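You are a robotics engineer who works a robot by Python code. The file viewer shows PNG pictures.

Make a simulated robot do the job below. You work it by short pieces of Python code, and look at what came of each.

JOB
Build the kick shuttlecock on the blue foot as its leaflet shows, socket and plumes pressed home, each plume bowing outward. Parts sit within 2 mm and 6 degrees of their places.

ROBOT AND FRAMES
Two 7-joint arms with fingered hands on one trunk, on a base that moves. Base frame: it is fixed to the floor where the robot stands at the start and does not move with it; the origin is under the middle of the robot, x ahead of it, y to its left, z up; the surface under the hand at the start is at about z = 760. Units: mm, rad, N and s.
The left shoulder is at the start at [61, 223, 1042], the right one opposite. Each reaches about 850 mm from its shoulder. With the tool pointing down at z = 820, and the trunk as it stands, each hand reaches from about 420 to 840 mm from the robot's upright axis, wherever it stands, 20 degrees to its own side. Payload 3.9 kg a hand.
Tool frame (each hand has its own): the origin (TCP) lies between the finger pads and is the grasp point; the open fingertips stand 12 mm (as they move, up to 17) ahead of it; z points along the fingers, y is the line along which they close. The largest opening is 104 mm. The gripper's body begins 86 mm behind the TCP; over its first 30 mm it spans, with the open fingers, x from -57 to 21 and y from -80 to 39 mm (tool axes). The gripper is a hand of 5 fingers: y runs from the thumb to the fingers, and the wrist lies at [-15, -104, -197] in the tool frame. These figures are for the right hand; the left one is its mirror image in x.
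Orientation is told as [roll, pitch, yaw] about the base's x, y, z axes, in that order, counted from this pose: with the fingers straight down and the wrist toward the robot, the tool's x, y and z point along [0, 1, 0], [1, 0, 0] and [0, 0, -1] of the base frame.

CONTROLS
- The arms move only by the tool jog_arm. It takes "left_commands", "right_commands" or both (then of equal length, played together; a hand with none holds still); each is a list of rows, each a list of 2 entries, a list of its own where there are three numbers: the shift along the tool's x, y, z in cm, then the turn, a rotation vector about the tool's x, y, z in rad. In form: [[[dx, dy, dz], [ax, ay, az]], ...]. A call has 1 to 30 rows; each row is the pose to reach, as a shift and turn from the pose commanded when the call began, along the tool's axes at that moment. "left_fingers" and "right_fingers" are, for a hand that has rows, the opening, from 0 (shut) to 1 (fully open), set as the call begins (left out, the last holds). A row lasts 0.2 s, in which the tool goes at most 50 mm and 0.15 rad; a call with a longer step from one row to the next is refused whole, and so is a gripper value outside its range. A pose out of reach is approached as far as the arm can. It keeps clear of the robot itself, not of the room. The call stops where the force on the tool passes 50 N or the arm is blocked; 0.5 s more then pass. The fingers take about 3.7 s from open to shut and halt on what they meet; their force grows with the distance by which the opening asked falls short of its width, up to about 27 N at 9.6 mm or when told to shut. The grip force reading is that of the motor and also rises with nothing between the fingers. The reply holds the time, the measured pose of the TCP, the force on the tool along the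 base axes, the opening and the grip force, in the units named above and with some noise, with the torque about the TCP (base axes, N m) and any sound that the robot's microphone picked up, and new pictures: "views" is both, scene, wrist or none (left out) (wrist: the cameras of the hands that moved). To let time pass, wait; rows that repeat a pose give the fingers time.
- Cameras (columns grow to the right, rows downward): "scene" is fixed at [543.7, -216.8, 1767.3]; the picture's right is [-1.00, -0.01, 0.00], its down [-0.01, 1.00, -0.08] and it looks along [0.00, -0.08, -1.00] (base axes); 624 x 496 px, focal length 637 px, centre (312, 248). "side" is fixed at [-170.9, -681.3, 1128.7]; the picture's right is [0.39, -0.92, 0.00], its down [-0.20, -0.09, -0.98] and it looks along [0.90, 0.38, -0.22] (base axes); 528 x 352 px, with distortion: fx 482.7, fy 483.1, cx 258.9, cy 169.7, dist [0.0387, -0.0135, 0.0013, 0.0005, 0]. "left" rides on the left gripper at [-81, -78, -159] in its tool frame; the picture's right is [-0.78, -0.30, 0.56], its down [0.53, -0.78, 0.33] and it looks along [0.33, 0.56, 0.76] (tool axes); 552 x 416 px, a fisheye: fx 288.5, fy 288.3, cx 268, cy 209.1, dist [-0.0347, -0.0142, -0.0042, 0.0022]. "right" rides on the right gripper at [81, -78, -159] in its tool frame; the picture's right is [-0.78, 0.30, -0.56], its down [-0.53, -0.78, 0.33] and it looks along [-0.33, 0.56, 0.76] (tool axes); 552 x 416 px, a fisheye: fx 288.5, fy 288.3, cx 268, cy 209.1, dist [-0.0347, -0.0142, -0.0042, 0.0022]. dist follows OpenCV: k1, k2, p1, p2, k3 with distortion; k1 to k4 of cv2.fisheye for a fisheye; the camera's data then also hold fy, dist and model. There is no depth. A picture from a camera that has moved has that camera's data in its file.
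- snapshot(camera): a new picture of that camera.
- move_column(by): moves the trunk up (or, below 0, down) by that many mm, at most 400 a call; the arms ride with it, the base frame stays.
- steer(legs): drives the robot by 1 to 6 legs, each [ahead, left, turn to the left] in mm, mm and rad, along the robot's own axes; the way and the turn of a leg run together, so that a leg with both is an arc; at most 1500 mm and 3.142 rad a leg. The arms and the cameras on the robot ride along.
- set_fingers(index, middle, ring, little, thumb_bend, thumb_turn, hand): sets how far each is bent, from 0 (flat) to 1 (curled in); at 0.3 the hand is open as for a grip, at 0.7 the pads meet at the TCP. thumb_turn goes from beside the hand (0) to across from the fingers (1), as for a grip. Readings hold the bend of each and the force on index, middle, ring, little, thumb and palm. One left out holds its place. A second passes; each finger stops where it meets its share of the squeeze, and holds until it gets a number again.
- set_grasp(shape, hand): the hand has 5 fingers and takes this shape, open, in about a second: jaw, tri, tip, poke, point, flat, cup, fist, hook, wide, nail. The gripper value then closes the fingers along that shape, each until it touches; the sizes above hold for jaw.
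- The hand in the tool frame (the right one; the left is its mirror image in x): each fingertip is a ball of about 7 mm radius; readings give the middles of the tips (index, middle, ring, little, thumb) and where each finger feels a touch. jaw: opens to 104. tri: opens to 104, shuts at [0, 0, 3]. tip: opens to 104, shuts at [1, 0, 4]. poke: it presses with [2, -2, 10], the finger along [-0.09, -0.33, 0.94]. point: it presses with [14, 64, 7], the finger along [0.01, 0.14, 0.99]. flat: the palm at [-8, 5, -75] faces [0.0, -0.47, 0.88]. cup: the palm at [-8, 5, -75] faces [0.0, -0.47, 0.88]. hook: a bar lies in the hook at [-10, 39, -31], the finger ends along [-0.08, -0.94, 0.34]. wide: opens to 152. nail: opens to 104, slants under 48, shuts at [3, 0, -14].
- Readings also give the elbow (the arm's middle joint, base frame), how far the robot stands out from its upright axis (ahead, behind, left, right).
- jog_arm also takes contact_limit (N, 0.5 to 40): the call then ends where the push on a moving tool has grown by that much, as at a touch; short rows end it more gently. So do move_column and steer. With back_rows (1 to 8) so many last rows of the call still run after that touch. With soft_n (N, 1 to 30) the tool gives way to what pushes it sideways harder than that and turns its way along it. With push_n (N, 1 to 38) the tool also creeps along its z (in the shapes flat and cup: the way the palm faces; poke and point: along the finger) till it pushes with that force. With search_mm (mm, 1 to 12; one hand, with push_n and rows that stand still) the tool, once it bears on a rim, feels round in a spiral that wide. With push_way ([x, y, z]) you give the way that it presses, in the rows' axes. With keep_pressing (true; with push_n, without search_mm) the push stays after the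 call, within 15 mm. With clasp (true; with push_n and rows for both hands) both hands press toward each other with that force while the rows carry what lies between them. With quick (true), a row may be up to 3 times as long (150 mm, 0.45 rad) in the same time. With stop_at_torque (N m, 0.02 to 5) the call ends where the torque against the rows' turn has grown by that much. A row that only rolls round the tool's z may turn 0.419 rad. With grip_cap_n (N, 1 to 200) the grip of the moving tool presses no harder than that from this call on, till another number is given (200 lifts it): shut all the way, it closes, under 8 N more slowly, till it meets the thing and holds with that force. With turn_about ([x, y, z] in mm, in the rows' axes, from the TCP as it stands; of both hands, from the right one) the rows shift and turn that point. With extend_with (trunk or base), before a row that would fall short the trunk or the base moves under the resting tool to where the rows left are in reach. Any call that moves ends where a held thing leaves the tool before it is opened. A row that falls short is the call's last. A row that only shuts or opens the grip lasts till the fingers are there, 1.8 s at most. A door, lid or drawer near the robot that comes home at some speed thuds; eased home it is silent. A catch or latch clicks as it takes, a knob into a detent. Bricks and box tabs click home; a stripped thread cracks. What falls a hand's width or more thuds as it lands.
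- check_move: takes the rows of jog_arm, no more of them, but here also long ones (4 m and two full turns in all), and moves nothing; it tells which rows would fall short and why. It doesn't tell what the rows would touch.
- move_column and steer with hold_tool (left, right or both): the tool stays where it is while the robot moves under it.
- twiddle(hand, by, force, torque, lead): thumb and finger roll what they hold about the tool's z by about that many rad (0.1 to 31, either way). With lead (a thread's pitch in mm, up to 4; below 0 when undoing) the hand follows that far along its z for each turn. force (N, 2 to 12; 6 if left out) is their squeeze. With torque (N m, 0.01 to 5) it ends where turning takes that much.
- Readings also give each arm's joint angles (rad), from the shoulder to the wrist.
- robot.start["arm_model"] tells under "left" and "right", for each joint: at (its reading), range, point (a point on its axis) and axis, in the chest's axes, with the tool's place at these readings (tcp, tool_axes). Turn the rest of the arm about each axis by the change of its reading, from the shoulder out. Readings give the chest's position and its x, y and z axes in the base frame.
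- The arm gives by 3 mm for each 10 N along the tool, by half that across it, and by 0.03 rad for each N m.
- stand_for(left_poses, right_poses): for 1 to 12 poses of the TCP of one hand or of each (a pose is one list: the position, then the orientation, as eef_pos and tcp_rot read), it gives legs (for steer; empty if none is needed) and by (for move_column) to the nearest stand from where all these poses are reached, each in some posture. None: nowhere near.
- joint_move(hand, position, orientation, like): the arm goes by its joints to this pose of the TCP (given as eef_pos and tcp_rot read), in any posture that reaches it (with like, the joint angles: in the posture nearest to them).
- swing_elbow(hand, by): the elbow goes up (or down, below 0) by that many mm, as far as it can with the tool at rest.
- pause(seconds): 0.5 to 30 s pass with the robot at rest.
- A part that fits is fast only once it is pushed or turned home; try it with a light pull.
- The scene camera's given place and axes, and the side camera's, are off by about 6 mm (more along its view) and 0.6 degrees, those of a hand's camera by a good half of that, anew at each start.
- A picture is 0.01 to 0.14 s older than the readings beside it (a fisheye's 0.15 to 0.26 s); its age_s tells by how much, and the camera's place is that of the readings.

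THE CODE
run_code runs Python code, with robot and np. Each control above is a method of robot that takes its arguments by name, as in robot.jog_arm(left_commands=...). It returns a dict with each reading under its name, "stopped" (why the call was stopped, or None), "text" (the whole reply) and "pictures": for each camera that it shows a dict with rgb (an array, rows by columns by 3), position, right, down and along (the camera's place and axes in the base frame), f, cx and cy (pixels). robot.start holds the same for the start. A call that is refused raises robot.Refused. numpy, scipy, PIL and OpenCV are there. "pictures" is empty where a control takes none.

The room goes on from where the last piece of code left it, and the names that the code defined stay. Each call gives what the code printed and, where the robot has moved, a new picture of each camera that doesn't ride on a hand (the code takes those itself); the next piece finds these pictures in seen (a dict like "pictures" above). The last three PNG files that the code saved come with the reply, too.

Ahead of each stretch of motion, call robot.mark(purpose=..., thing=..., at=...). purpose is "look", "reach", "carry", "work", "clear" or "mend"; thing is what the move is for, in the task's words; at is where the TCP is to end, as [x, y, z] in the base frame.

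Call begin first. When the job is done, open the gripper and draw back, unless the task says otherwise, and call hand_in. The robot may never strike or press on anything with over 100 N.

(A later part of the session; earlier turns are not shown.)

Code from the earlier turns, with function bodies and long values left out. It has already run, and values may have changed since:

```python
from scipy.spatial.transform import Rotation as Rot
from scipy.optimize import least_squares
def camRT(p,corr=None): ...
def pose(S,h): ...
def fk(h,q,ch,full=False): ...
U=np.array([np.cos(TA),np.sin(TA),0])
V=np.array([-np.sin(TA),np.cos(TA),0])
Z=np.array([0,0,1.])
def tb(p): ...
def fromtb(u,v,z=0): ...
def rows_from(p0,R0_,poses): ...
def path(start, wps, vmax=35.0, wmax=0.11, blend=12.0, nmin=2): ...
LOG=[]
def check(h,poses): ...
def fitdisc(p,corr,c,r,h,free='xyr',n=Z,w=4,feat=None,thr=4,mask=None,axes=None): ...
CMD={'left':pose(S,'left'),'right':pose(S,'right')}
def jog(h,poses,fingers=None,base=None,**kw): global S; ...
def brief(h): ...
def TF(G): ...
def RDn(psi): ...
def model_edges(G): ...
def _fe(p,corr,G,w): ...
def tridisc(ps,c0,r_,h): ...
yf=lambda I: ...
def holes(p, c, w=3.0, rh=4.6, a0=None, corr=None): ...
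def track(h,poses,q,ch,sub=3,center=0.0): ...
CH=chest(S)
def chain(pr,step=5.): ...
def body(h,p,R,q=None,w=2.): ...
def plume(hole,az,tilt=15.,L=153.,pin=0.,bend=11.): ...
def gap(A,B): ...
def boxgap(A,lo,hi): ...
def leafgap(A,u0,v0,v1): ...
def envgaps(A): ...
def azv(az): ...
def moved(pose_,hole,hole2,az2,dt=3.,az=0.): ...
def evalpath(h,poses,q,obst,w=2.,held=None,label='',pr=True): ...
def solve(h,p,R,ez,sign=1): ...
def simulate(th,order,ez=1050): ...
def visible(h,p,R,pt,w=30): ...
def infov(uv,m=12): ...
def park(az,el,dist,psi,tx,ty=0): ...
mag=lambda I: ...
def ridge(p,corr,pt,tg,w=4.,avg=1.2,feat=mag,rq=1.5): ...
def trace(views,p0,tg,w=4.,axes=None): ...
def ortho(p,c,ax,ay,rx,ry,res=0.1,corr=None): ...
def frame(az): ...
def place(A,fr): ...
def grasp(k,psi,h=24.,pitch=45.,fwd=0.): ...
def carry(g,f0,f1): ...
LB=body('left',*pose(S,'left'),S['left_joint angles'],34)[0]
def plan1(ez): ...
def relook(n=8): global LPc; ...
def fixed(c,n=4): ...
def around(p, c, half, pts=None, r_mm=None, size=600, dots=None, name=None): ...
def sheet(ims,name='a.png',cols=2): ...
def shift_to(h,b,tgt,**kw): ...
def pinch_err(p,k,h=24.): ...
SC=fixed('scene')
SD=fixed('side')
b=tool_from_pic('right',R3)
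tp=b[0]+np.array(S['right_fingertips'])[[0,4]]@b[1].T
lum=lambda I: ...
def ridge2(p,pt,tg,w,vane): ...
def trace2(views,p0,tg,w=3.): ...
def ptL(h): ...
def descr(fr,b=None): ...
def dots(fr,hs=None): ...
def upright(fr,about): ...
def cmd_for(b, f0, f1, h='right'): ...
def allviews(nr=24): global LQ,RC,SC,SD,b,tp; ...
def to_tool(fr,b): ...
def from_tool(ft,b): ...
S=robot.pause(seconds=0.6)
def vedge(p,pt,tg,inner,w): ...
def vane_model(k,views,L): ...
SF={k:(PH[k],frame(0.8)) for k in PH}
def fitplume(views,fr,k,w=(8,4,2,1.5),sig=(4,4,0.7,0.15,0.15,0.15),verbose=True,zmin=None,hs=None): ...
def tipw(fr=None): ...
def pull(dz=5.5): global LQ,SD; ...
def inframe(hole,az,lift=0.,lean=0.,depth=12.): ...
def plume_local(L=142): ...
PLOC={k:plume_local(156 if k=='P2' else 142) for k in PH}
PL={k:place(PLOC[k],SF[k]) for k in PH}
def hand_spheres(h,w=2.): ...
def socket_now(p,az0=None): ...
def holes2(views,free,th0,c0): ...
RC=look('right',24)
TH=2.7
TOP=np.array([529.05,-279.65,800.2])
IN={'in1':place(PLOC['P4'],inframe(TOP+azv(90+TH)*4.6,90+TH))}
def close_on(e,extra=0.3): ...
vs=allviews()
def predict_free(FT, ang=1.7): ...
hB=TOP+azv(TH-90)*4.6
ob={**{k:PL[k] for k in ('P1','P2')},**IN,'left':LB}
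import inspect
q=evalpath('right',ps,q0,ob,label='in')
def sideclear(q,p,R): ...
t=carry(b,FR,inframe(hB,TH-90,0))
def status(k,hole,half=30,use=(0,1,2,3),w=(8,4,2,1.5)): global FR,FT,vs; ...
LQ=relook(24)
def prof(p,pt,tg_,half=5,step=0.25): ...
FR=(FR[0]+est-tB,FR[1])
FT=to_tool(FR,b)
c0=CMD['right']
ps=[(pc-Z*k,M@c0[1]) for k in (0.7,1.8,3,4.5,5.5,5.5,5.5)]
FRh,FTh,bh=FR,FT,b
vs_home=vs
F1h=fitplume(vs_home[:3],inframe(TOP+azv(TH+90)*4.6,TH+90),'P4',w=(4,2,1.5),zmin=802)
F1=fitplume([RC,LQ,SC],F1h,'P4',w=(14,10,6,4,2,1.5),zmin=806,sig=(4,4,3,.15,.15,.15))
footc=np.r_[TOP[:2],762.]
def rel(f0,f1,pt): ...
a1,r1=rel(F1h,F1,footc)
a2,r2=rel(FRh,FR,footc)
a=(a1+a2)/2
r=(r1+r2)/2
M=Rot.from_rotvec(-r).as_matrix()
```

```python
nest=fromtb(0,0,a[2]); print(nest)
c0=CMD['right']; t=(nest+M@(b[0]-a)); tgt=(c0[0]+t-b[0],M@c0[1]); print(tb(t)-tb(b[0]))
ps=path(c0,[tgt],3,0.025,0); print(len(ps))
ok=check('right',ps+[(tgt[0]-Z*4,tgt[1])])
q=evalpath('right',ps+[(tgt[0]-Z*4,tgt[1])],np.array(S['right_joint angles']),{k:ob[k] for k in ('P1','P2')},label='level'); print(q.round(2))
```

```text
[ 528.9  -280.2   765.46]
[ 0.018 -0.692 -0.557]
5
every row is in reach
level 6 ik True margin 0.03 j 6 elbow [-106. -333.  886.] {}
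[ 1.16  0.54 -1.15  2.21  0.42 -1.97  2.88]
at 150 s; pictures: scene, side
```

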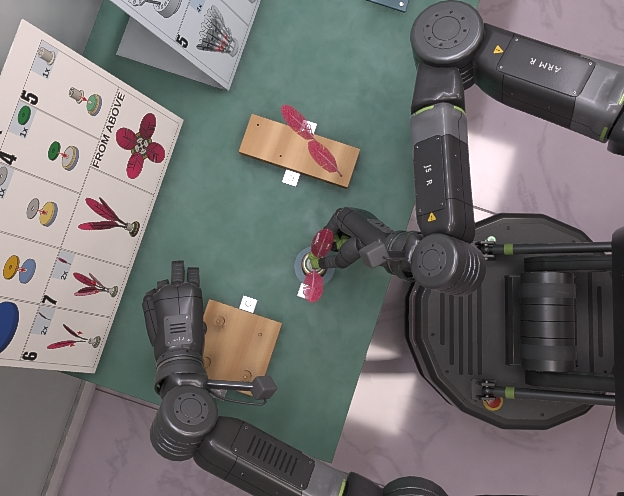

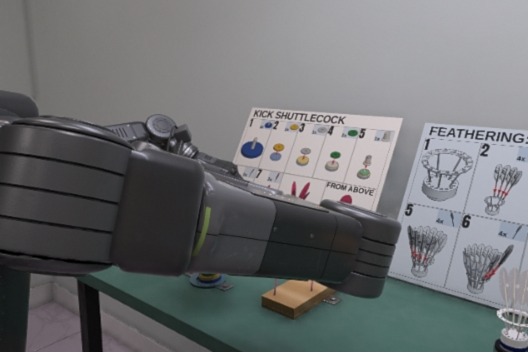

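```python
robot.mark(purpose='work',thing='shuttlecock (back into its nest after the pull)',at=[float(x) for x in (b[0]-Z*3.8).round()])
d=(nest-a)*[1,1,0]; e=-V*0.3
ps=[(c0[0]+d*k+e*m-Z*z_,c0[1]) for k,m,z_ in ((0.5,0,0),(1,0,0.3),(1,0,1.3),(0.95,0,2.4),(0.5,0.5,3.3),(0.05,1,4.0),(0.05,1,4.0),(0.05,1,4.0))]
jog('right',ps,contact_limit=3); brief('right')
status('P3',hB,36,use=(0,2))
F1=fitplume([RC,LQ,SC],F1h,'P4',w=(14,10,6,4,2,1.5),zmin=806,sig=(4,4,3,.15,.15,.15)); descr(F1)
sheet([around(SC,TOP-Z*30,45),around(RC,TOP-Z*30,45),around(LQ,TOP-Z*20,45),around(SD,TOP-Z*30,45)],'a.png')
```

```text
t 151.3 stop: None | pos [527.8, -290.1, 826.8] rot [0.775, 0.302, -1.3] err [-0.2  0.9 -0.2] [-0.  0. -0.] F [-1.0, -0.2, 0.9] w 0.0 g 2.6 ff [3.9, 0.0, 0.0, 0.0, 3.6, 0.1] elbow [351.8, -567.9, 931.0]
   q [1.339, 0.545, -1.347, 2.203, 0.506, -1.974, 3.018] tips [[2.0, 2.7, 4.1], [-9.0, -3.5, -54.2], [-0.2, -9.2, 3.3]] {'left_mean force': [0.48, 0.4, 0.0], 'right_mean force': [0.05, -0.09, 0.83], 'right_touch': [[1.3, -1.5, -2.1], None, None, None, [-0.8, -3.0, -0.3]]}
pnp 211 med 0.08 [0.235 1.092 0.676] [-3.443  0.172 -0.583]
tool by picture [ 527.491 -289.953  825.738] [ 0.775  0.306 -1.3  ]
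pnp 219 med 0.07 [-1.665  0.875  1.542] [-0.972  4.778 -0.817]
fit [('right', 0, 5, 15), ('scene', 0, 11, 19)] med 0.1 sd [0.37 0.35 0.46 0.34 0.3  0.49]
pin tip [  1.14  -5.54 790.11] lean u,v deg [-3.   0.7] bow az -83.3 | in tool: grip [-0.58 -2.5  -0.57] tip [-23.2    7.16  26.41]
hole [  0.2   -4.03 800.2 ]
{'P1': (67.1, 'index'), 'P2': (125.7, 'index'), 'in1': (0.5, 'thumb'), 'left': (165.0, 'cam')}
fit [('right', 0, 11, 21), ('left', 3, 4, 2), ('scene', 0, 11, 20)] med 0.11 sd [0.45 0.25 0.57 0.38 0.49 0.68]
pin tip [ -1.19   4.35 788.93] lean u,v deg [-2.5  1.3] bow az 96.1
at 151 s; pictures: scene, side, a.png
```

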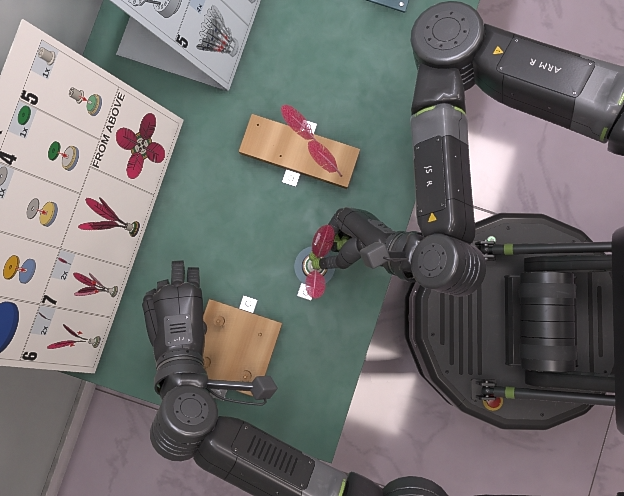

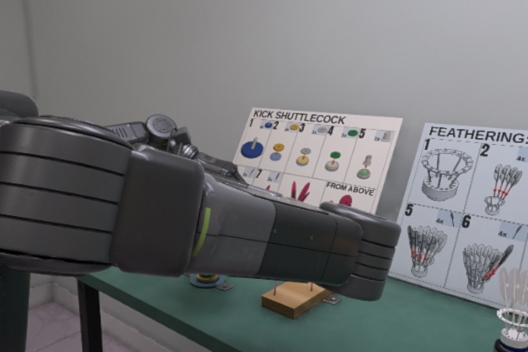

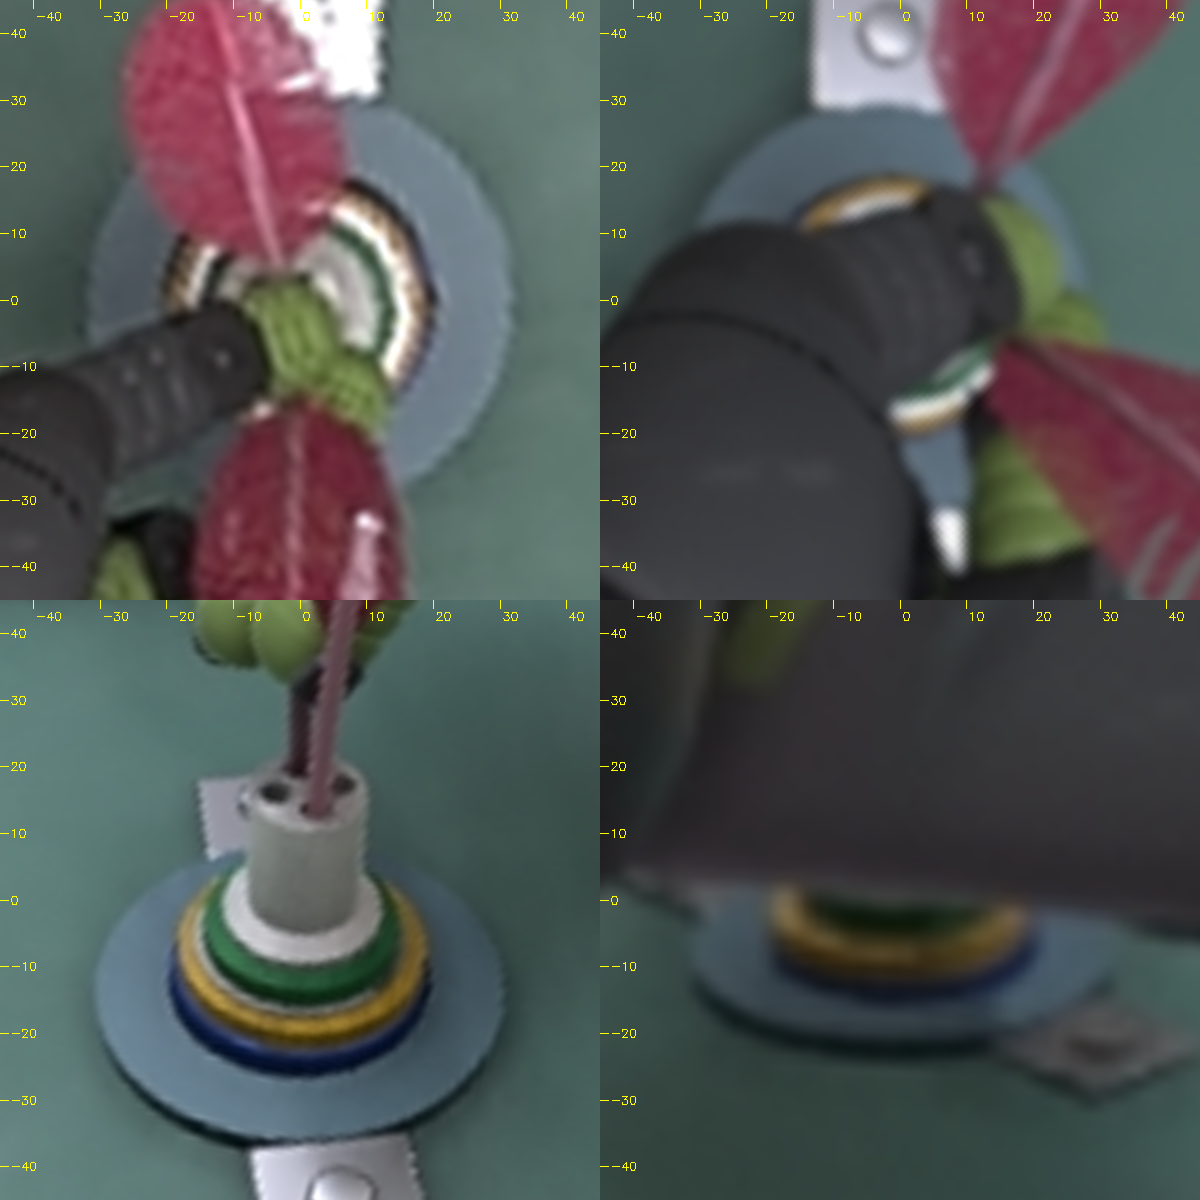

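```python
TH=6.0
IN['in1']=place(PLOC['P4'],inframe(TOP+azv(TH+90)*4.6,TH+90)); IN['in2']=place(PLOC['P3'],inframe(TOP+azv(TH-90)*4.6,TH-90))
def hand_spheres(h,w=2.):
    if np.ndim(w)==0: g=gi=w/2; s=-2.2*max(0,1-w/8)
    else: g,gi=w; s=0
    parts=dict(
     thumb=chain([(0.5,-7-g+s,3,7.0),(0.5,-15-g*.85+s,-14,8.8),(0,-26-g*.5,-45,12),(0,-30-g*.2,-62,19),(-3,-32,-90,21)],2.5),
     index=chain([(1.5,6.5+gi+s,4.5,6.5),(2,15.5+gi*.85+s,-10,7.8),(4,25+gi*.55,-32,9),(9,24,-78,13)],2.5),
     mid=chain([(-9.5,-3,-50,7),(-10,4,-33,8),(-11,28,-36,9),(-12,24,-82,12)]),
     ring=chain([(-25,-7,-56,7),(-28,3,-38,8),(-30,28,-40,9),(-31,22,-84,12)]),
     little=chain([(-36,-9,-60,7),(-42,2,-45,8),(-48,24,-48,9),(-48,18,-88,12)]),
     palm=np.vstack([chain([(x,10,-92,20),(x*0.8-3,-28,-118,26)]) for x in (0,-19,-38)]),
     wrist=chain([(-15,-50,-128,36),(-15,-72,-154,42),(-15,-104,-197,56)]),
     cam=np.vstack([[(86,-86,-171,27)],chain([(80,-86,-171,9),(20,-72,-154,9)])]))
    names=np.concatenate([[k]*len(v) for k,v in parts.items()]); A=np.vstack(list(parts.values()))
    if h=='left': A[:,0]*=-1
    return A,names
print(tb(tp[0]),tb(tp[1]),'tool z az',np.degrees(np.arctan2(b[1][:,2]@V,b[1][:,2]@U)))
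def gaps(p,R,w,obs):
    A,n=body('right',p,R,None,w); return {k+':'+part:round(float(gap(A[n==part],B)[0]),1) for k,B in obs.items() for part in np.unique(n) if gap(A[n==part],B)[0]<8}
for az in (180,186,192):
    for s in (0,3,6,10,15,20,30):
        print(az,s,gaps(b[0]+azv(az)*s+Z*s*0.15,b[1],(2.2,12),IN))
```

```text
[  6.33   -9.166 823.466] [ -1.785  -0.555 826.129] tool z az 50.02410278620678
180 0 {'in1:thumb': 0.7, 'in2:thumb': -1.2}
180 3 {'in1:thumb': 1.5, 'in2:thumb': 0.3}
180 6 {'in1:thumb': 2.9, 'in2:thumb': 2.4}
180 10 {'in1:thumb': 5.7, 'in2:index': 7.8, 'in2:thumb': 5.8}
180 15 {'in2:index': 7.4}
180 20 {}
180 30 {}
186 0 {'in1:thumb': 0.7, 'in2:thumb': -1.2}
186 3 {'in1:thumb': 1.7, 'in2:thumb': 0.0}
186 6 {'in1:thumb': 3.4, 'in2:thumb': 2.0}
186 10 {'in1:thumb': 6.4, 'in2:thumb': 5.2}
186 15 {}
186 20 {}
186 30 {}
192 0 {'in1:thumb': 0.7, 'in2:thumb': -1.2}
192 3 {'in1:thumb': 2.0, 'in2:thumb': -0.2}
192 6 {'in1:thumb': 3.9, 'in2:thumb': 1.5}
192 10 {'in1:thumb': 7.0, 'in2:thumb': 4.7}
192 15 {}
192 20 {}
192 30 {}
at 151 s; pictures: none, as the robot has not moved
```

```python
obs={'P1':PL['P1'],'P2':PL['P2'],'in1':IN['in1'],'in2':IN['in2'],'left':LB}
for h_ in (22,24,26):
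  for pitch in (35,40,45):
    for psi in (172,180,188):
        g=grasp('P2',psi,h_,pitch,fwd=0.5); t=carry(g,SF['P2'],inframe(TOP+azv(TH)*4.6,TH))
        own=PL['P2'][PL['P2'][:,2]>777.5+33]
        print(h_,pitch,psi,'own',gaps(*g,(1.4,1.4),{'o':own}),'nb',gaps(*t,(1.4,1.4),IN),'P1',round(float(gap(body('right',*g,None,20)[0],PL['P1'])[0])),{k:round(float(v[0])) for k,v in envgaps(body('right',*g,None,20)[0]).items() if v[0]<40},{k:round(float(v[0])) for k,v in envgaps(body('right',*t,None,20)[0]).items() if v[0]<40},'left',round(float(gap(body('right',*t,None,20)[0],LB)[0])))
```

```text
22 35 172 own {'o:index': 6.3, 'o:thumb': 4.2} nb {'in1:index': 0.3, 'in1:thumb': 7.5, 'in2:thumb': -1.7} P1 45 {'table': 19, 'stand': 1, 'leaf2': 22} {} left 62
22 35 180 own {'o:index': 6.2, 'o:thumb': 4.2} nb {'in1:index': -1.3, 'in2:thumb': -0.4} P1 42 {'table': 20, 'stand': 2, 'leaf2': 2} {} left 52
22 35 188 own {'o:index': 6.2, 'o:thumb': 4.3} nb {'in1:index': -2.8, 'in2:thumb': 0.9} P1 40 {'table': 22, 'stand': 4, 'leaf2': -14} {} left 41
22 40 172 own {'o:index': 6.1, 'o:thumb': 3.8} nb {'in1:index': 0.4, 'in1:thumb': 7.4, 'in2:thumb': -1.8} P1 46 {'table': 25, 'stand': 7, 'leaf2': 38} {} left 63
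22 40 180 own {'o:index': 6.1, 'o:thumb': 3.8} nb {'in1:index': -1.3, 'in2:thumb': -0.4} P1 42 {'table': 26, 'stand': 8, 'leaf2': 18} {} left 53
22 40 188 own {'o:index': 6.1, 'o:thumb': 4.0} nb {'in1:index': -2.9, 'in2:thumb': 0.9} P1 39 {'table': 28, 'stand': 10, 'leaf2': 0} {} left 44
22 45 172 own {'o:index': 6.0, 'o:thumb': 3.4} nb {'in1:index': 0.5, 'in1:thumb': 7.4, 'in2:thumb': -1.9} P1 46 {'table': 31, 'stand': 13} {} left 65
22 45 180 own {'o:index': 5.9, 'o:thumb': 3.5} nb {'in1:index': -1.3, 'in2:thumb': -0.5} P1 42 {'table': 33, 'stand': 15, 'leaf2': 34} {} left 55
22 45 188 own {'o:index': 6.0, 'o:thumb': 3.6} nb {'in1:index': -3.1, 'in2:thumb': 1.0} P1 39 {'table': 32, 'stand': 14, 'leaf2': 15} {} left 47
24 35 172 own {'o:index': 5.1, 'o:thumb': 3.1} nb {'in1:index': 0.6, 'in2:thumb': -1.3} P1 45 {'table': 21, 'stand': 3, 'leaf2': 22} {} left 61
24 35 180 own {'o:index': 5.1, 'o:thumb': 3.1} nb {'in1:index': -1.0, 'in2:thumb': -0.0} P1 42 {'table': 22, 'stand': 4, 'leaf2': 3} {} left 51
24 35 188 own {'o:index': 5.1, 'o:thumb': 3.1} nb {'in1:index': -2.5, 'in2:thumb': 1.3} P1 39 {'table': 24, 'stand': 6, 'leaf2': -14} {} left 41
24 40 172 own {'o:index': 5.0, 'o:thumb': 2.8} nb {'in1:index': 0.7, 'in1:thumb': 8.0, 'in2:thumb': -1.4} P1 45 {'table': 27, 'stand': 9, 'leaf2': 39} {} left 62
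24 40 180 own {'o:index': 5.0, 'o:thumb': 2.9} nb {'in1:index': -1.0, 'in2:thumb': -0.0} P1 42 {'table': 28, 'stand': 10, 'leaf2': 18} {} left 52
24 40 188 own {'o:index': 5.0, 'o:thumb': 2.9} nb {'in1:index': -2.6, 'in2:thumb': 1.3} P1 39 {'table': 30, 'stand': 12, 'leaf2': 1} {} left 44
24 45 172 own {'o:index': 4.9, 'o:thumb': 2.5} nb {'in1:index': 0.8, 'in1:thumb': 7.9, 'in2:thumb': -1.5} P1 46 {'table': 33, 'stand': 15} {} left 64
24 45 180 own {'o:index': 4.9, 'o:thumb': 2.5} nb {'in1:index': -1.0, 'in2:thumb': -0.1} P1 42 {'table': 35, 'stand': 17, 'leaf2': 35} {} left 55
24 45 188 own {'o:index': 4.9, 'o:thumb': 2.7} nb {'in1:index': -2.7, 'in2:thumb': 1.4} P1 39 {'table': 34, 'stand': 16, 'leaf2': 16} {} left 47
26 35 172 own {'o:index': 3.8, 'o:thumb': 1.8} nb {'in1:index': 1.0, 'in2:thumb': -0.9} P1 45 {'table': 23, 'stand': 5, 'leaf2': 23} {} left 61
26 35 180 own {'o:index': 3.8, 'o:thumb': 1.8} nb {'in1:index': -0.6, 'in2:thumb': 0.4} P1 42 {'table': 24, 'stand': 6, 'leaf2': 3} {} left 50
26 35 188 own {'o:index': 3.8, 'o:thumb': 1.9} nb {'in1:index': -2.2, 'in2:thumb': 1.7} P1 39 {'table': 26, 'stand': 8, 'leaf2': -13} {} left 40
26 40 172 own {'o:index': 3.8, 'o:thumb': 1.6} nb {'in1:index': 1.0, 'in2:thumb': -1.0} P1 45 {'table': 29, 'stand': 11, 'leaf2': 39} {} left 62
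26 40 180 own {'o:index': 3.8, 'o:thumb': 1.7} nb {'in1:index': -0.6, 'in2:thumb': 0.4} P1 42 {'table': 30, 'stand': 12, 'leaf2': 19} {} left 52
26 40 188 own {'o:index': 3.8, 'o:thumb': 1.7} nb {'in1:index': -2.3, 'in2:thumb': 1.8} P1 39 {'table': 32, 'stand': 14, 'leaf2': 1} {} left 43
26 45 172 own {'o:index': 3.8, 'o:thumb': 1.5} nb {'in1:index': 1.2, 'in2:thumb': -1.1} P1 45 {'table': 35, 'stand': 17} {} left 64
26 45 180 own {'o:index': 3.8, 'o:thumb': 1.5} nb {'in1:index': -0.6, 'in2:thumb': 0.4} P1 42 {'table': 37, 'stand': 19, 'leaf2': 35} {} left 54
26 45 188 own {'o:index': 3.8, 'o:thumb': 1.6} nb {'in1:index': -2.4, 'in2:thumb': 1.8} P1 39 {'table': 36, 'stand': 18, 'leaf2': 16} {} left 46
at 151 s; pictures: none, as the robot has not moved
```

```python
def ballsil(p,c,r,N=20):
    d=c-camRT(p,p['corr'])[1]; d/=np.linalg.norm(d); e1=np.cross(d,[0.3,0.2,0.9]); e1/=np.linalg.norm(e1); e2=np.cross(d,e1); a=np.linspace(0,2*np.pi,N,endpoint=False)
    return c+r*(np.outer(np.cos(a),e1)+np.outer(np.sin(a),e2))
c=tp.mean(0); qd_=FR[0]+ptL(np.arange(0,40,3))@FR[1].T
tiles=[]
for p in (SC,RC,LQ): tiles+= [around(p,c,24,size=500),around(p,c,24,size=500,dots=np.vstack([ballsil(p,t_,7) for t_ in tp]+[qd_]))]
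sheet(tiles,'a.png')
for l in LOG:
    s=l[0]
    if s.get('right_touch'): print(s['clock'],s['right_touch'][0],s['right_touch'][4],s['right_fingertips'][0],s['right_fingertips'][4],s['right_finger forces'][0])
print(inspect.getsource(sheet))
```

```text
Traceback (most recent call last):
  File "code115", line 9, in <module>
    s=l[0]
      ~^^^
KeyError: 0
at 151 s; pictures: a.png
```

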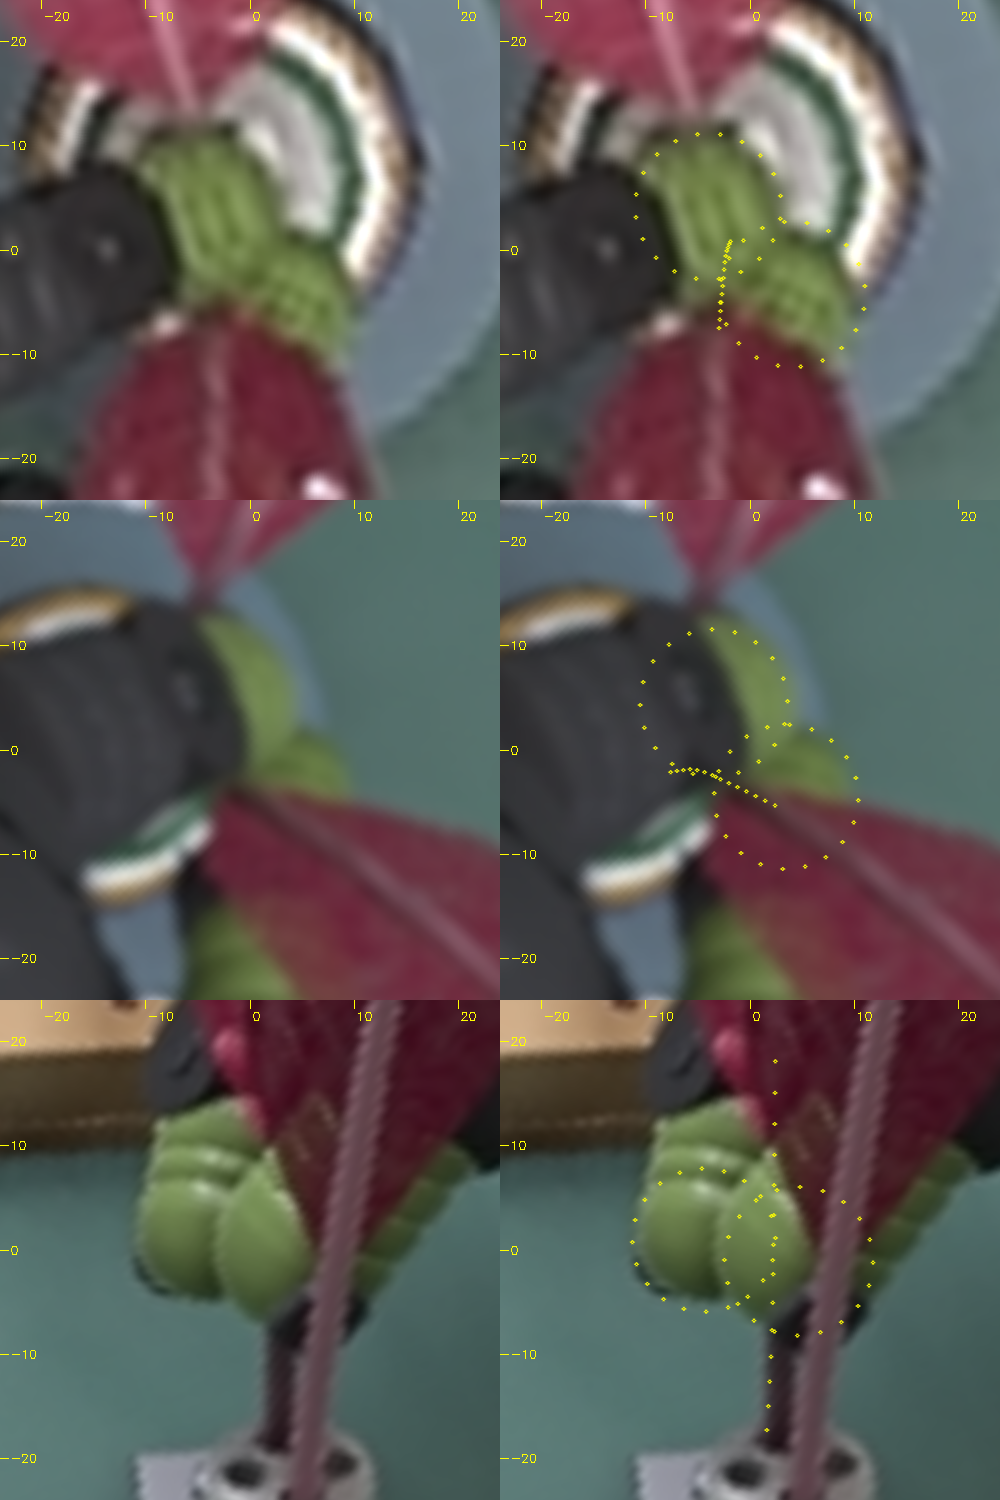

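```python
for l in LOG:
    s=l[0] if isinstance(l,tuple) else l
    if s.get('right_touch'):
        t=np.array([s['right_touch'][0],s['right_touch'][4]],float).mean(0) if s['right_touch'][0] and s['right_touch'][4] else np.full(3,np.nan); m=np.array(s['right_fingertips'])[[0,4]].mean(0)
        print(s['clock'],s['right_touch'][0],s['right_touch'][4],s['right_fingertips'][0],s['right_fingertips'][4],s['right_finger forces'][0],'behind',((m-t)@[.707,0,.707]).round(1))
print(b[1].T@(FR[1]@np.array([0.3,0,0.95])))
for l in LOG[-26:]:
    s=l[0] if isinstance(l,tuple) else l
    if not s.get('right_touch'): print(s['clock'],s['right_fingertips'][0],s['right_fingertips'][4],s['right_grip_width'],s['right_bend'])
```

```text
106.0 [2.5, -2.0, 5.0] [1.4, -5.6, 5.1] [1.7, 1.2, 3.7] [-1.3, -8.9, 2.8] 7.2 behind -2.5
107.9 [2.1, -0.2, 6.3] [2.7, -3.8, 5.1] [1.8, 5.3, 5.2] [1.0, -8.5, 3.1] 3.1 behind -1.8
109.8 [3.1, 0.1, 4.9] [2.6, -3.1, 5.4] [1.8, 5.3, 5.2] [1.0, -8.5, 3.1] 2.7 behind -1.7
116.3 [3.1, 0.0, 4.9] [2.4, -4.3, 5.4] [1.8, 5.3, 5.2] [1.0, -8.5, 3.1] 3.0 behind -1.7
118.0 [2.5, 0.8, 4.9] [3.1, -4.1, 5.8] [1.8, 5.3, 5.2] [1.0, -8.5, 3.1] 3.0 behind -1.8
118.9 [2.9, -0.3, 4.3] [3.0, -3.1, 5.2] [1.8, 5.3, 5.2] [1.0, -8.5, 3.1] 3.0 behind -1.5
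120.5 [2.4, 0.4, 4.3] [3.0, -2.6, 5.1] [1.8, 5.3, 5.2] [1.0, -8.5, 3.1] 3.0 behind -1.3
122.4 [3.3, -0.3, 4.6] [2.5, -1.8, 5.2] [2.0, 4.6, 4.5] [2.5, -6.7, 3.3] 5.3 behind -1.2
123.5 [3.0, 0.2, 4.9] [3.5, -2.3, 5.4] [2.0, 4.6, 4.5] [1.3, -8.0, 2.8] 2.5 behind -2.2
124.7 [2.9, 0.2, 4.6] [2.5, -1.9, 4.4] [2.0, 4.6, 4.5] [1.3, -8.0, 2.8] 2.9 behind -1.3
135.3 [1.1, -1.1, 2.4] [-0.3, -4.1, 1.0] [1.9, 3.2, 4.4] [0.1, -9.3, 2.7] 7.9 behind 1.7
141.4 [0.9, -0.8, 1.4] [0.3, -3.5, 1.0] [1.9, 3.2, 4.4] [0.1, -9.3, 2.7] 5.5 behind 1.9
143.7 [1.1, -0.5, 0.9] [-0.6, -3.3, 1.0] [1.9, 3.2, 4.4] [0.1, -9.3, 2.7] 5.6 behind 2.4
144.8 [1.1, -1.0, 0.7] [0.2, -3.3, 1.0] [1.9, 3.2, 4.4] [0.1, -9.3, 2.7] 5.5 behind 2.2
146.4 [0.6, -0.5, -0.3] [-0.6, -3.9, 1.4] [1.9, 3.2, 4.4] [0.1, -9.3, 2.7] 4.2 behind 2.8
148.3 [0.7, -0.9, -1.3] [0.3, -2.8, 1.7] [2.4, 1.2, 3.7] [1.7, -8.8, 3.3] 7.0 behind 3.4
149.4 [1.1, -0.9, -1.3] [-1.0, -4.1, -1.2] [2.0, 2.7, 4.1] [-0.2, -9.2, 3.3] 4.0 behind 4.1
151.3 [1.3, -1.5, -2.1] [-0.8, -3.0, -0.3] [2.0, 2.7, 4.1] [-0.2, -9.2, 3.3] 3.9 behind 3.9
[ 0.588 -0.142 -0.791]
89.1 [6.0, 57.8, 2.9] [0.2, -59.3, 2.4] 103.7 [0.3, 0.3, 0.3, 0.3, 0.3, 0.97]
89.8 [6.0, 57.8, 2.9] [0.2, -59.3, 2.4] 103.7 [0.3, 0.3, 0.3, 0.3, 0.3, 0.97]
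94.8 [6.0, 57.8, 2.9] [0.2, -59.3, 2.4] 103.7 [0.3, 0.3, 0.3, 0.3, 0.3, 0.97]
103.3 [0.0, 15.4, 3.8] [-0.4, -16.9, 2.7] 15.8 [0.63, 0.93, 0.95, 0.96, 0.64, 1.0]
104.8 [0.0, 15.4, 3.8] [-0.4, -16.9, 2.7] 15.8 [0.63, 0.93, 0.95, 0.96, 0.64, 1.0]
126.7 [1.7, 14.7, 3.9] [0.8, -15.7, 3.1] 16.8 [0.63, 0.93, 0.95, 0.96, 0.64, 1.0]
131.3 [1.7, 14.7, 3.9] [0.8, -15.7, 3.1] 16.8 [0.63, 0.93, 0.95, 0.96, 0.64, 1.0]
132.7 [1.7, 14.7, 3.9] [0.8, -15.7, 3.1] 16.8 [0.63, 0.93, 0.95, 0.96, 0.64, 1.0]
at 151 s; pictures: none, as the robot has not moved
```

```python
g3=grasp('P2',179,25,45,fwd=0.5)
def rotz(R,deg): return Rot.from_rotvec(Z*np.radians(deg)).as_matrix()@R
def slerp(R0,R1,a): return R0@Rot.from_rotvec(Rot.from_matrix(R0.T@R1).as_rotvec()*a).as_matrix()
q0=np.array(S['right_joint angles'])
st=(b[0],b[1]); print(tb(b[0]),tb(g3[0]))
pre3=(g3[0]+U*20+Z*4,g3[1])
def Rp(psi,a): return slerp(rotz(b[1],psi-50),rotz(g3[1],psi-179),a)
w1=[(b[0]-U*14+Z*2,b[1]),(b[0]-U*34+Z*8,b[1])]
for name,w in dict(
  A=[(fromtb(-45,-15,900),Rp(58,0.3)),(fromtb(-35,-40,985),Rp(75,0.7)),(fromtb(40,-110,1000),Rp(120,1)),(fromtb(135,-175,975),Rp(160,1)),(fromtb(138,-183,915),Rp(170,1)),(fromtb(105,-183,850),Rp(174,1)),pre3],
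  B=[(fromtb(-45,-15,900),Rp(58,0.3)),(fromtb(-35,-30,975),Rp(75,0.7)),(fromtb(50,-90,990),Rp(115,1)),(fromtb(135,-165,965),Rp(150,1)),(fromtb(132,-183,905),Rp(160,1)),(fromtb(103,-183,850),Rp(168,1)),(pre3[0],Rp(174,1))]).items():
    ps=path(w1[-1],w,35,0.11,20); evalpath('right',ps,q0,obs,w=18,label=name)
```

```text
[  1.573  -9.728 825.738] [  64.262 -181.915  804.547]
A 28 ik False margin 0.01 j 5 elbow [ -64. -312.  998.] {'table': (39.4, 'little', 27), 'stand': (21.4, 'little', 27), 'leaf2': (22.1, 'wrist', 27), 'P2': (9.7, 'thumb', 22), 'in1': (25.0, 'thumb', 0), 'in2': (10.8, 'index', 1)}
B 26 ik False margin 0.01 j 7 elbow [ -77. -342.  963.] {'table': (39.4, 'little', 25), 'stand': (21.4, 'little', 25), 'leaf2': (30.6, 'wrist', 25), 'P2': (1.1, 'thumb', 20), 'in1': (25.0, 'thumb', 0), 'in2': (10.8, 'index', 1)}
at 151 s; pictures: none, as the robot has not moved
```

```python
w=[(fromtb(-42,-15,900),Rp(62,0.5)),(fromtb(-25,-45,985),Rp(85,1)),(fromtb(50,-115,1000),Rp(125,1)),(fromtb(138,-178,975),Rp(162,1)),(fromtb(142,-183,915),Rp(170,1)),(fromtb(108,-183,850),Rp(174,1)),(pre3[0],Rp(177,1))]
ps=path(w1[-1],w,35,0.11,20)
tr=track('right',ps,q0,CH,center=0.01)
for i,(q,ok) in enumerate(tr): print(i,ok,q.round(2),tb(fk('right',q,CH,True)[2][3]).round(),tb(fk('right',q,CH,True)[2][5]).round())
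r=robot.check_move(right_commands=rows_from(*pose(S,'right'),[w1[-1]]+ps[:29])); print(r['text'][:600])
```

```text
0 False [ 1.31  0.56 -1.32  2.3   0.5  -2.    2.99] [ -88. -334.  924.] [-181.  -53.  992.]
1 False [ 1.4   0.57 -1.37  2.34  0.56 -2.    2.99] [ -80. -334.  947.] [-190.  -58. 1004.]
2 True [ 1.46  0.59 -1.37  2.38  0.59 -1.99  2.93] [ -77. -339.  963.] [-197.  -67. 1020.]
3 True [ 1.49  0.63 -1.34  2.42  0.61 -1.94  2.82] [ -77. -351.  975.] [-198.  -80. 1034.]
4 True [ 1.52  0.69 -1.31  2.45  0.64 -1.87  2.71] [ -81. -370.  986.] [-195.  -96. 1048.]
5 True [ 1.54  0.77 -1.26  2.47  0.68 -1.76  2.59] [ -89. -394.  996.] [-187. -115. 1061.]
6 True [ 1.56  0.86 -1.22  2.47  0.74 -1.64  2.46] [-100. -419. 1005.] [-178. -134. 1074.]
7 True [ 1.58  0.94 -1.18  2.46  0.81 -1.52  2.32] [-113. -441. 1014.] [-167. -152. 1088.]
8 True [ 1.6   1.01 -1.14  2.44  0.9  -1.4   2.17] [-126. -460. 1021.] [-154. -170. 1101.]
9 True [ 1.6   1.08 -1.1   2.39  1.   -1.27  2.01] [-140. -478. 1025.] [-138. -188. 1112.]
10 True [ 1.59  1.15 -1.09  2.33  1.12 -1.12  1.8 ] [-156. -495. 1027.] [-113. -209. 1117.]
11 True [ 1.58  1.2  -1.08  2.24  1.28 -1.01  1.57] [-167. -506. 1027.] [ -85. -229. 1119.]
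12 True [ 1.56  1.22 -1.07  2.14  1.46 -0.94  1.31] [-173. -511. 1027.] [ -57. -247. 1122.]
13 True [ 1.55  1.22 -1.05  2.03  1.64 -0.93  1.05] [-173. -510. 1025.] [ -27. -264. 1124.]
14 True [ 1.53  1.2  -1.02  1.91  1.81 -0.97  0.8 ] [-168. -506. 1022.] [   3. -279. 1126.]
15 True [ 1.52  1.16 -0.99  1.78  1.94 -1.05  0.59] [-159. -498. 1018.] [  33. -291. 1128.]
16 True [ 1.51  1.1  -0.97  1.63  2.03 -1.16  0.4 ] [-148. -485. 1014.] [  65. -302. 1127.]
17 True [ 1.51  1.03 -0.95  1.47  2.09 -1.28  0.23] [-133. -469. 1010.] [  99. -310. 1124.]
18 True [ 1.53  0.95 -0.94  1.3   2.13 -1.42  0.08] [-118. -448. 1009.] [ 132. -316. 1120.]
19 True [ 1.57  0.87 -0.94  1.1   2.14 -1.57 -0.08] [-102. -423. 1013.] [ 164. -321. 1116.]
20 True [ 1.63  0.76 -0.96  0.86  2.12 -1.72 -0.24] [ -85. -392. 1022.] [ 196. -323. 1112.]
21 True [ 1.72  0.62 -1.    0.52  2.07 -1.89 -0.46] [ -69. -347. 1043.] [ 227. -324. 1106.]
22 False [ 1.83  0.46 -1.54  0.14  2.45 -2.   -0.75] [ -60. -295. 1067.] [ 241. -322. 1091.]
23 False [ 1.81  0.45 -1.87  0.14  2.74 -2.   -0.87] [ -59. -292. 1053.] [ 243. -317. 1063.]
24 False [ 1.77  0.44 -2.01  0.14  2.85 -2.   -0.95] [ -59. -289. 1038.] [ 244. -311. 1033.]
25 False [ 1.71  0.43 -2.02  0.14  2.85 -2.   -1.01] [ -59. -286. 1022.] [ 243. -306. 1002.]
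26 False [ 1.66  0.42 -1.96  0.14  2.78 -2.   -1.07] [ -60. -283. 1005.] [ 240. -301.  971.]
27 True [ 1.65  0.53 -1.88  0.39  2.7  -1.87 -1.04] [ -64. -318. 1006.] [ 232. -296.  948.]
28 True [ 1.62  0.56 -1.8   0.45  2.63 -1.85 -1.03] [ -67. -327. 1001.] [ 228. -294.  938.]
right hand would fall short: row 1, 2, 3, 24, 25, 26, 27 (row 1: joint 6, 7 at its end (1 is at the shoulder); short by 23.0 mm and 0.0 rad; another posture of the arm reaches the last pose; with extend_with the robot looks for a place from which the rows are in reach)
right fingertips at the last pose, as now bent (base frame): [[552.0, -476.0, 807.0], [596.0, -498.0, 841.0], [611.0, -507.0, 835.0], [622.0, -511.0, 830.0], [550.0, -488.0, 807.0]]
at 151 s; pictures: scene, side
```

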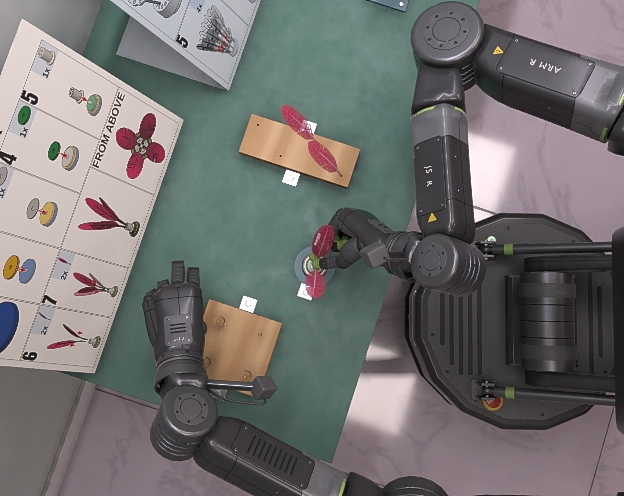

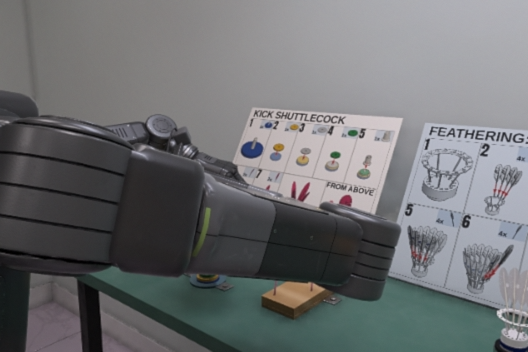

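```python
def Rq(psi,pitch,roll=0.):
    z=azv(psi)*np.cos(np.radians(pitch))-Z*np.sin(np.radians(pitch)); y=azv(psi-90); return Rot.from_rotvec(azv(psi)*np.radians(roll)).as_matrix()@np.array([np.cross(y,z),y,z]).T
def Rdesc(R):
    z=R[:,2]; psi=np.degrees(np.arctan2(z@V,z@U)); s=least_squares(lambda x:Rot.from_matrix(Rq(*x).T@R).as_rotvec(),[psi,45,0]); return s.x.round(1)
print(Rdesc(b[1]),Rdesc(g3[1]))
x0=Rdesc(b[1]); TT=np.array([0,-9.2,3.2]); th0=b[0]+b[1]@TT
for dpsi,dp,dr in ((0,6,0),(5,6,0),(8,4,0),(8,8,0),(8,0,0),(8,6,4),(8,6,-4),(0,6,-4)):
    R1_=Rq(x0[0]+dpsi,x0[1]+dp,x0[2]+dr); ps=[]
    for s in (3,7,12,18,26,34):
        R_=slerp(b[1],R1_,s/34); ps.append((th0-U*s+Z*s*0.25-R_@TT,R_))
    print(dpsi,dp,dr,end=' '); evalpath('right',ps,q0,obs,w=(2.2,8))
```

```text
[32.9 45.6 17.5] [178.6  45.    0.4]
0 6 0  6 ik False margin 0.01 j 7 elbow [ -81. -327.  939.] {'in1': (1.5, 'thumb', 0), 'in2': (0.3, 'thumb', 0)}
5 6 0  6 ik True margin 0.01 j 6 elbow [ -83. -329.  934.] {'in1': (1.5, 'thumb', 0), 'in2': (0.3, 'thumb', 0)}
8 4 0  6 ik True margin 0.01 j 6 elbow [ -95. -335.  907.] {'in1': (1.5, 'thumb', 0), 'in2': (0.3, 'thumb', 0)}
8 8 0  6 ik True margin 0.01 j 6 elbow [ -89. -332.  919.] {'in1': (1.5, 'thumb', 0), 'in2': (0.3, 'thumb', 0)}
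8 0 0  6 ik True margin 0.01 j 6 elbow [-103. -337.  893.] {'in1': (1.5, 'thumb', 0), 'in2': (0.3, 'thumb', 0)}
8 6 4  6 ik True margin 0.03 j 6 elbow [ -99. -342.  903.] {'in1': (1.5, 'thumb', 0), 'in2': (0.3, 'thumb', 0)}
8 6 -4  6 ik True margin 0.01 j 6 elbow [ -80. -327.  942.] {'in1': (1.5, 'thumb', 0), 'in2': (0.3, 'thumb', 0)}
0 6 -4  6 ik False margin 0.01 j 7 elbow [ -76. -323.  953.] {'in1': (1.5, 'thumb', 0), 'in2': (0.3, 'thumb', 0)}
at 151 s; pictures: none, as the robot has not moved
```

```python
R1_=Rq(x0[0]+9,x0[1]+7,x0[2]-4); ret=[]
for s in (3,8,15,24,34):
    R_=slerp(b[1],R1_,s/34); ret.append((th0-U*s+Z*s*s*0.012-R_@TT,R_))
def Wp(u,v,z,psi,pitch,roll=0): return fromtb(u,v,z),Rq(psi,pitch,roll)
cands=dict(
 A=[Wp(-42,-18,900,56,58,4),Wp(-25,-45,975,82,62),Wp(45,-115,985,122,62),Wp(135,-180,975,160,64),Wp(145,-183,915,170,60),Wp(112,-183,852,176,50),pre3],
 B=[Wp(-42,-18,900,56,58,4),Wp(-28,-50,970,82,60),Wp(20,-140,980,115,58),Wp(85,-225,960,140,52),Wp(105,-230,880,152,46),Wp(100,-205,830,168,45),pre3],
 C=[Wp(-42,-18,900,56,58,4),Wp(-25,-45,975,82,62),Wp(40,-125,985,120,60),Wp(120,-205,970,150,56),Wp(130,-208,905,160,50),Wp(106,-194,845,172,46),pre3])
for name,w in cands.items():
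    ps=path(ret[-1],w,38,0.12,20); q=track('right',ret,q0,CH)[-1][0]; q=evalpath('right',ps,q,obs,w=18,label=name); print(q.round(2))
    r=robot.check_move(right_commands=rows_from(*pose(S,'right'),(ret+ps)[-30:])); print(r['text'].split('\n')[0])
```

```text
A 25 ik True margin 0.01 j 6 elbow [ -68. -311.  974.] {'table': (39.4, 'little', 24), 'stand': (21.4, 'little', 24), 'leaf2': (22.1, 'wrist', 24), 'P2': (14.7, 'thumb', 24), 'in1': (24.8, 'thumb', 0), 'in2': (5.0, 'index', 4)}
[ 1.49  0.5  -1.11  0.37  2.02 -1.99 -0.99]
every row is in reach
B 24 ik True margin 0.01 j 6 elbow [ -68. -311.  976.] {'table': (39.4, 'little', 23), 'stand': (21.4, 'little', 23), 'leaf2': (22.1, 'wrist', 23), 'shuttle': (35.4, 'forearm', 19), 'P2': (13.5, 'index', 17), 'in1': (24.8, 'thumb', 0), 'in2': (5.5, 'index', 4)}
[ 1.5   0.5  -1.16  0.37  2.06 -1.98 -0.99]
every row is in reach
C 24 ik True margin 0.01 j 6 elbow [ -68. -311.  975.] {'table': (39.4, 'little', 23), 'stand': (21.4, 'little', 23), 'leaf2': (22.1, 'wrist', 23), 'P2': (6.6, 'index', 18), 'in1': (24.8, 'thumb', 0), 'in2': (5.0, 'index', 4)}
[ 1.49  0.5  -1.13  0.37  2.03 -1.99 -0.99]
every row is in reach
at 151 s; pictures: scene, side
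```

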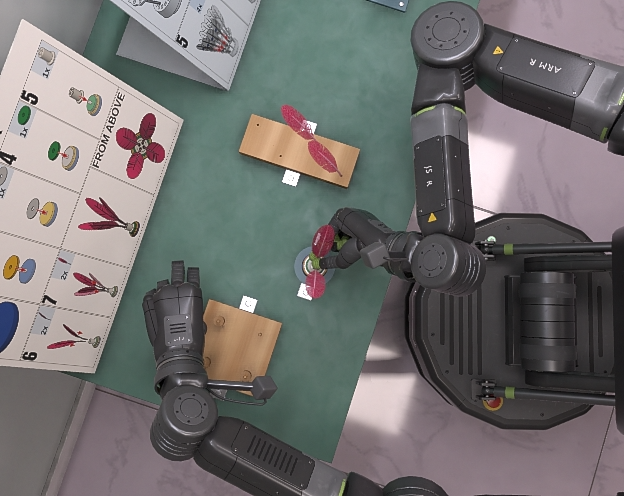

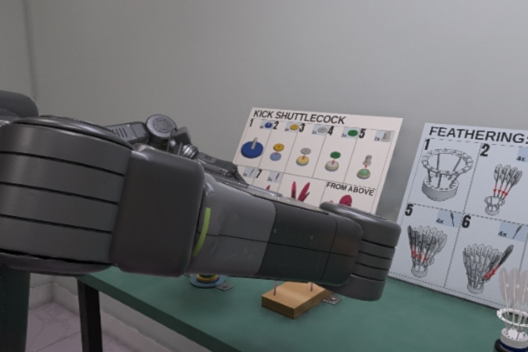

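```python
robot.mark(purpose='clear',thing='second plume',at=[float(x) for x in ret[-1][0].round()])
S=robot.set_fingers(index=0.625,thumb_bend=0.685,hand='right'); brief('right')
vs=allviews(8)
c=tp.mean(0); print(tb(tp[0]),tb(tp[1]))
sheet([around(SC,TOP+Z*24,45),around(RC,TOP+Z*24,45),around(LQ,TOP-Z*10,50),around(SD,TOP-Z*30,45)],'a.png')
F1=fitplume([RC,LQ,SC],F1,'P4',w=(14,10,6,4,2,1.5),zmin=803,sig=(4,4,1,.15,.15,.15)); descr(F1)
FR=fitplume([RC,SC],FR,'P3',w=(14,10,6,4,2,1.5),zmin=803,sig=(4,4,1,.15,.15,.15)); descr(FR)
```

```text
t 152.6 stop: None | pos [527.5, -289.7, 826.9] rot [0.775, 0.302, -1.3] err [-0.5  1.3 -0.1] [-0.  0. -0.] F [0.9, 0.1, 0.3] w 0.0 g 1.8 ff [1.6, 0.1, 0.1, 0.0, 2.0, 0.0] elbow [349.2, -566.8, 930.6]
   q [1.339, 0.546, -1.349, 2.204, 0.506, -1.974, 3.018] tips [[2.7, 3.2, 3.7], [-9.0, -3.5, -54.2], [1.7, -9.0, 2.3]] {'left_mean force': [-0.03, -0.09, -0.07], 'right_mean force': [0.49, -0.14, 0.74], 'right_touch': [[0.8, -1.4, -1.2], None, None, None, [0.4, -5.1, 1.2]]}
pnp 201 med 0.07 [-0.21   1.238  0.426] [-4.47   0.442 -0.348]
tool by picture [ 527.254 -290.731  825.33 ] [ 0.775  0.306 -1.3  ]
pnp 215 med 0.09 [-1.759  0.939  1.371] [-1.146  5.061 -1.074]
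[  6.907 -10.458 823.648] [ -0.785  -1.686 827.606]
fit [('left', 1, 5, 1), ('scene', 0, 11, 21)] med 0.04 sd [0.86 0.2  1.95 0.77 0.64 2.24]
pin tip [ -1.36   4.95 793.06] lean u,v deg [-1.2 -0. ] bow az 97.1 
fit [('right', 0, 4, 2), ('scene', 0, 11, 22)] med 0.06 sd [0.62 0.29 0.97 0.59 0.42 1.31]
pin tip [  0.12  -3.71 790.56] lean u,v deg [-0.6 -1.2] bow az -85.5
at 154 s; pictures: scene, side, a.png
```

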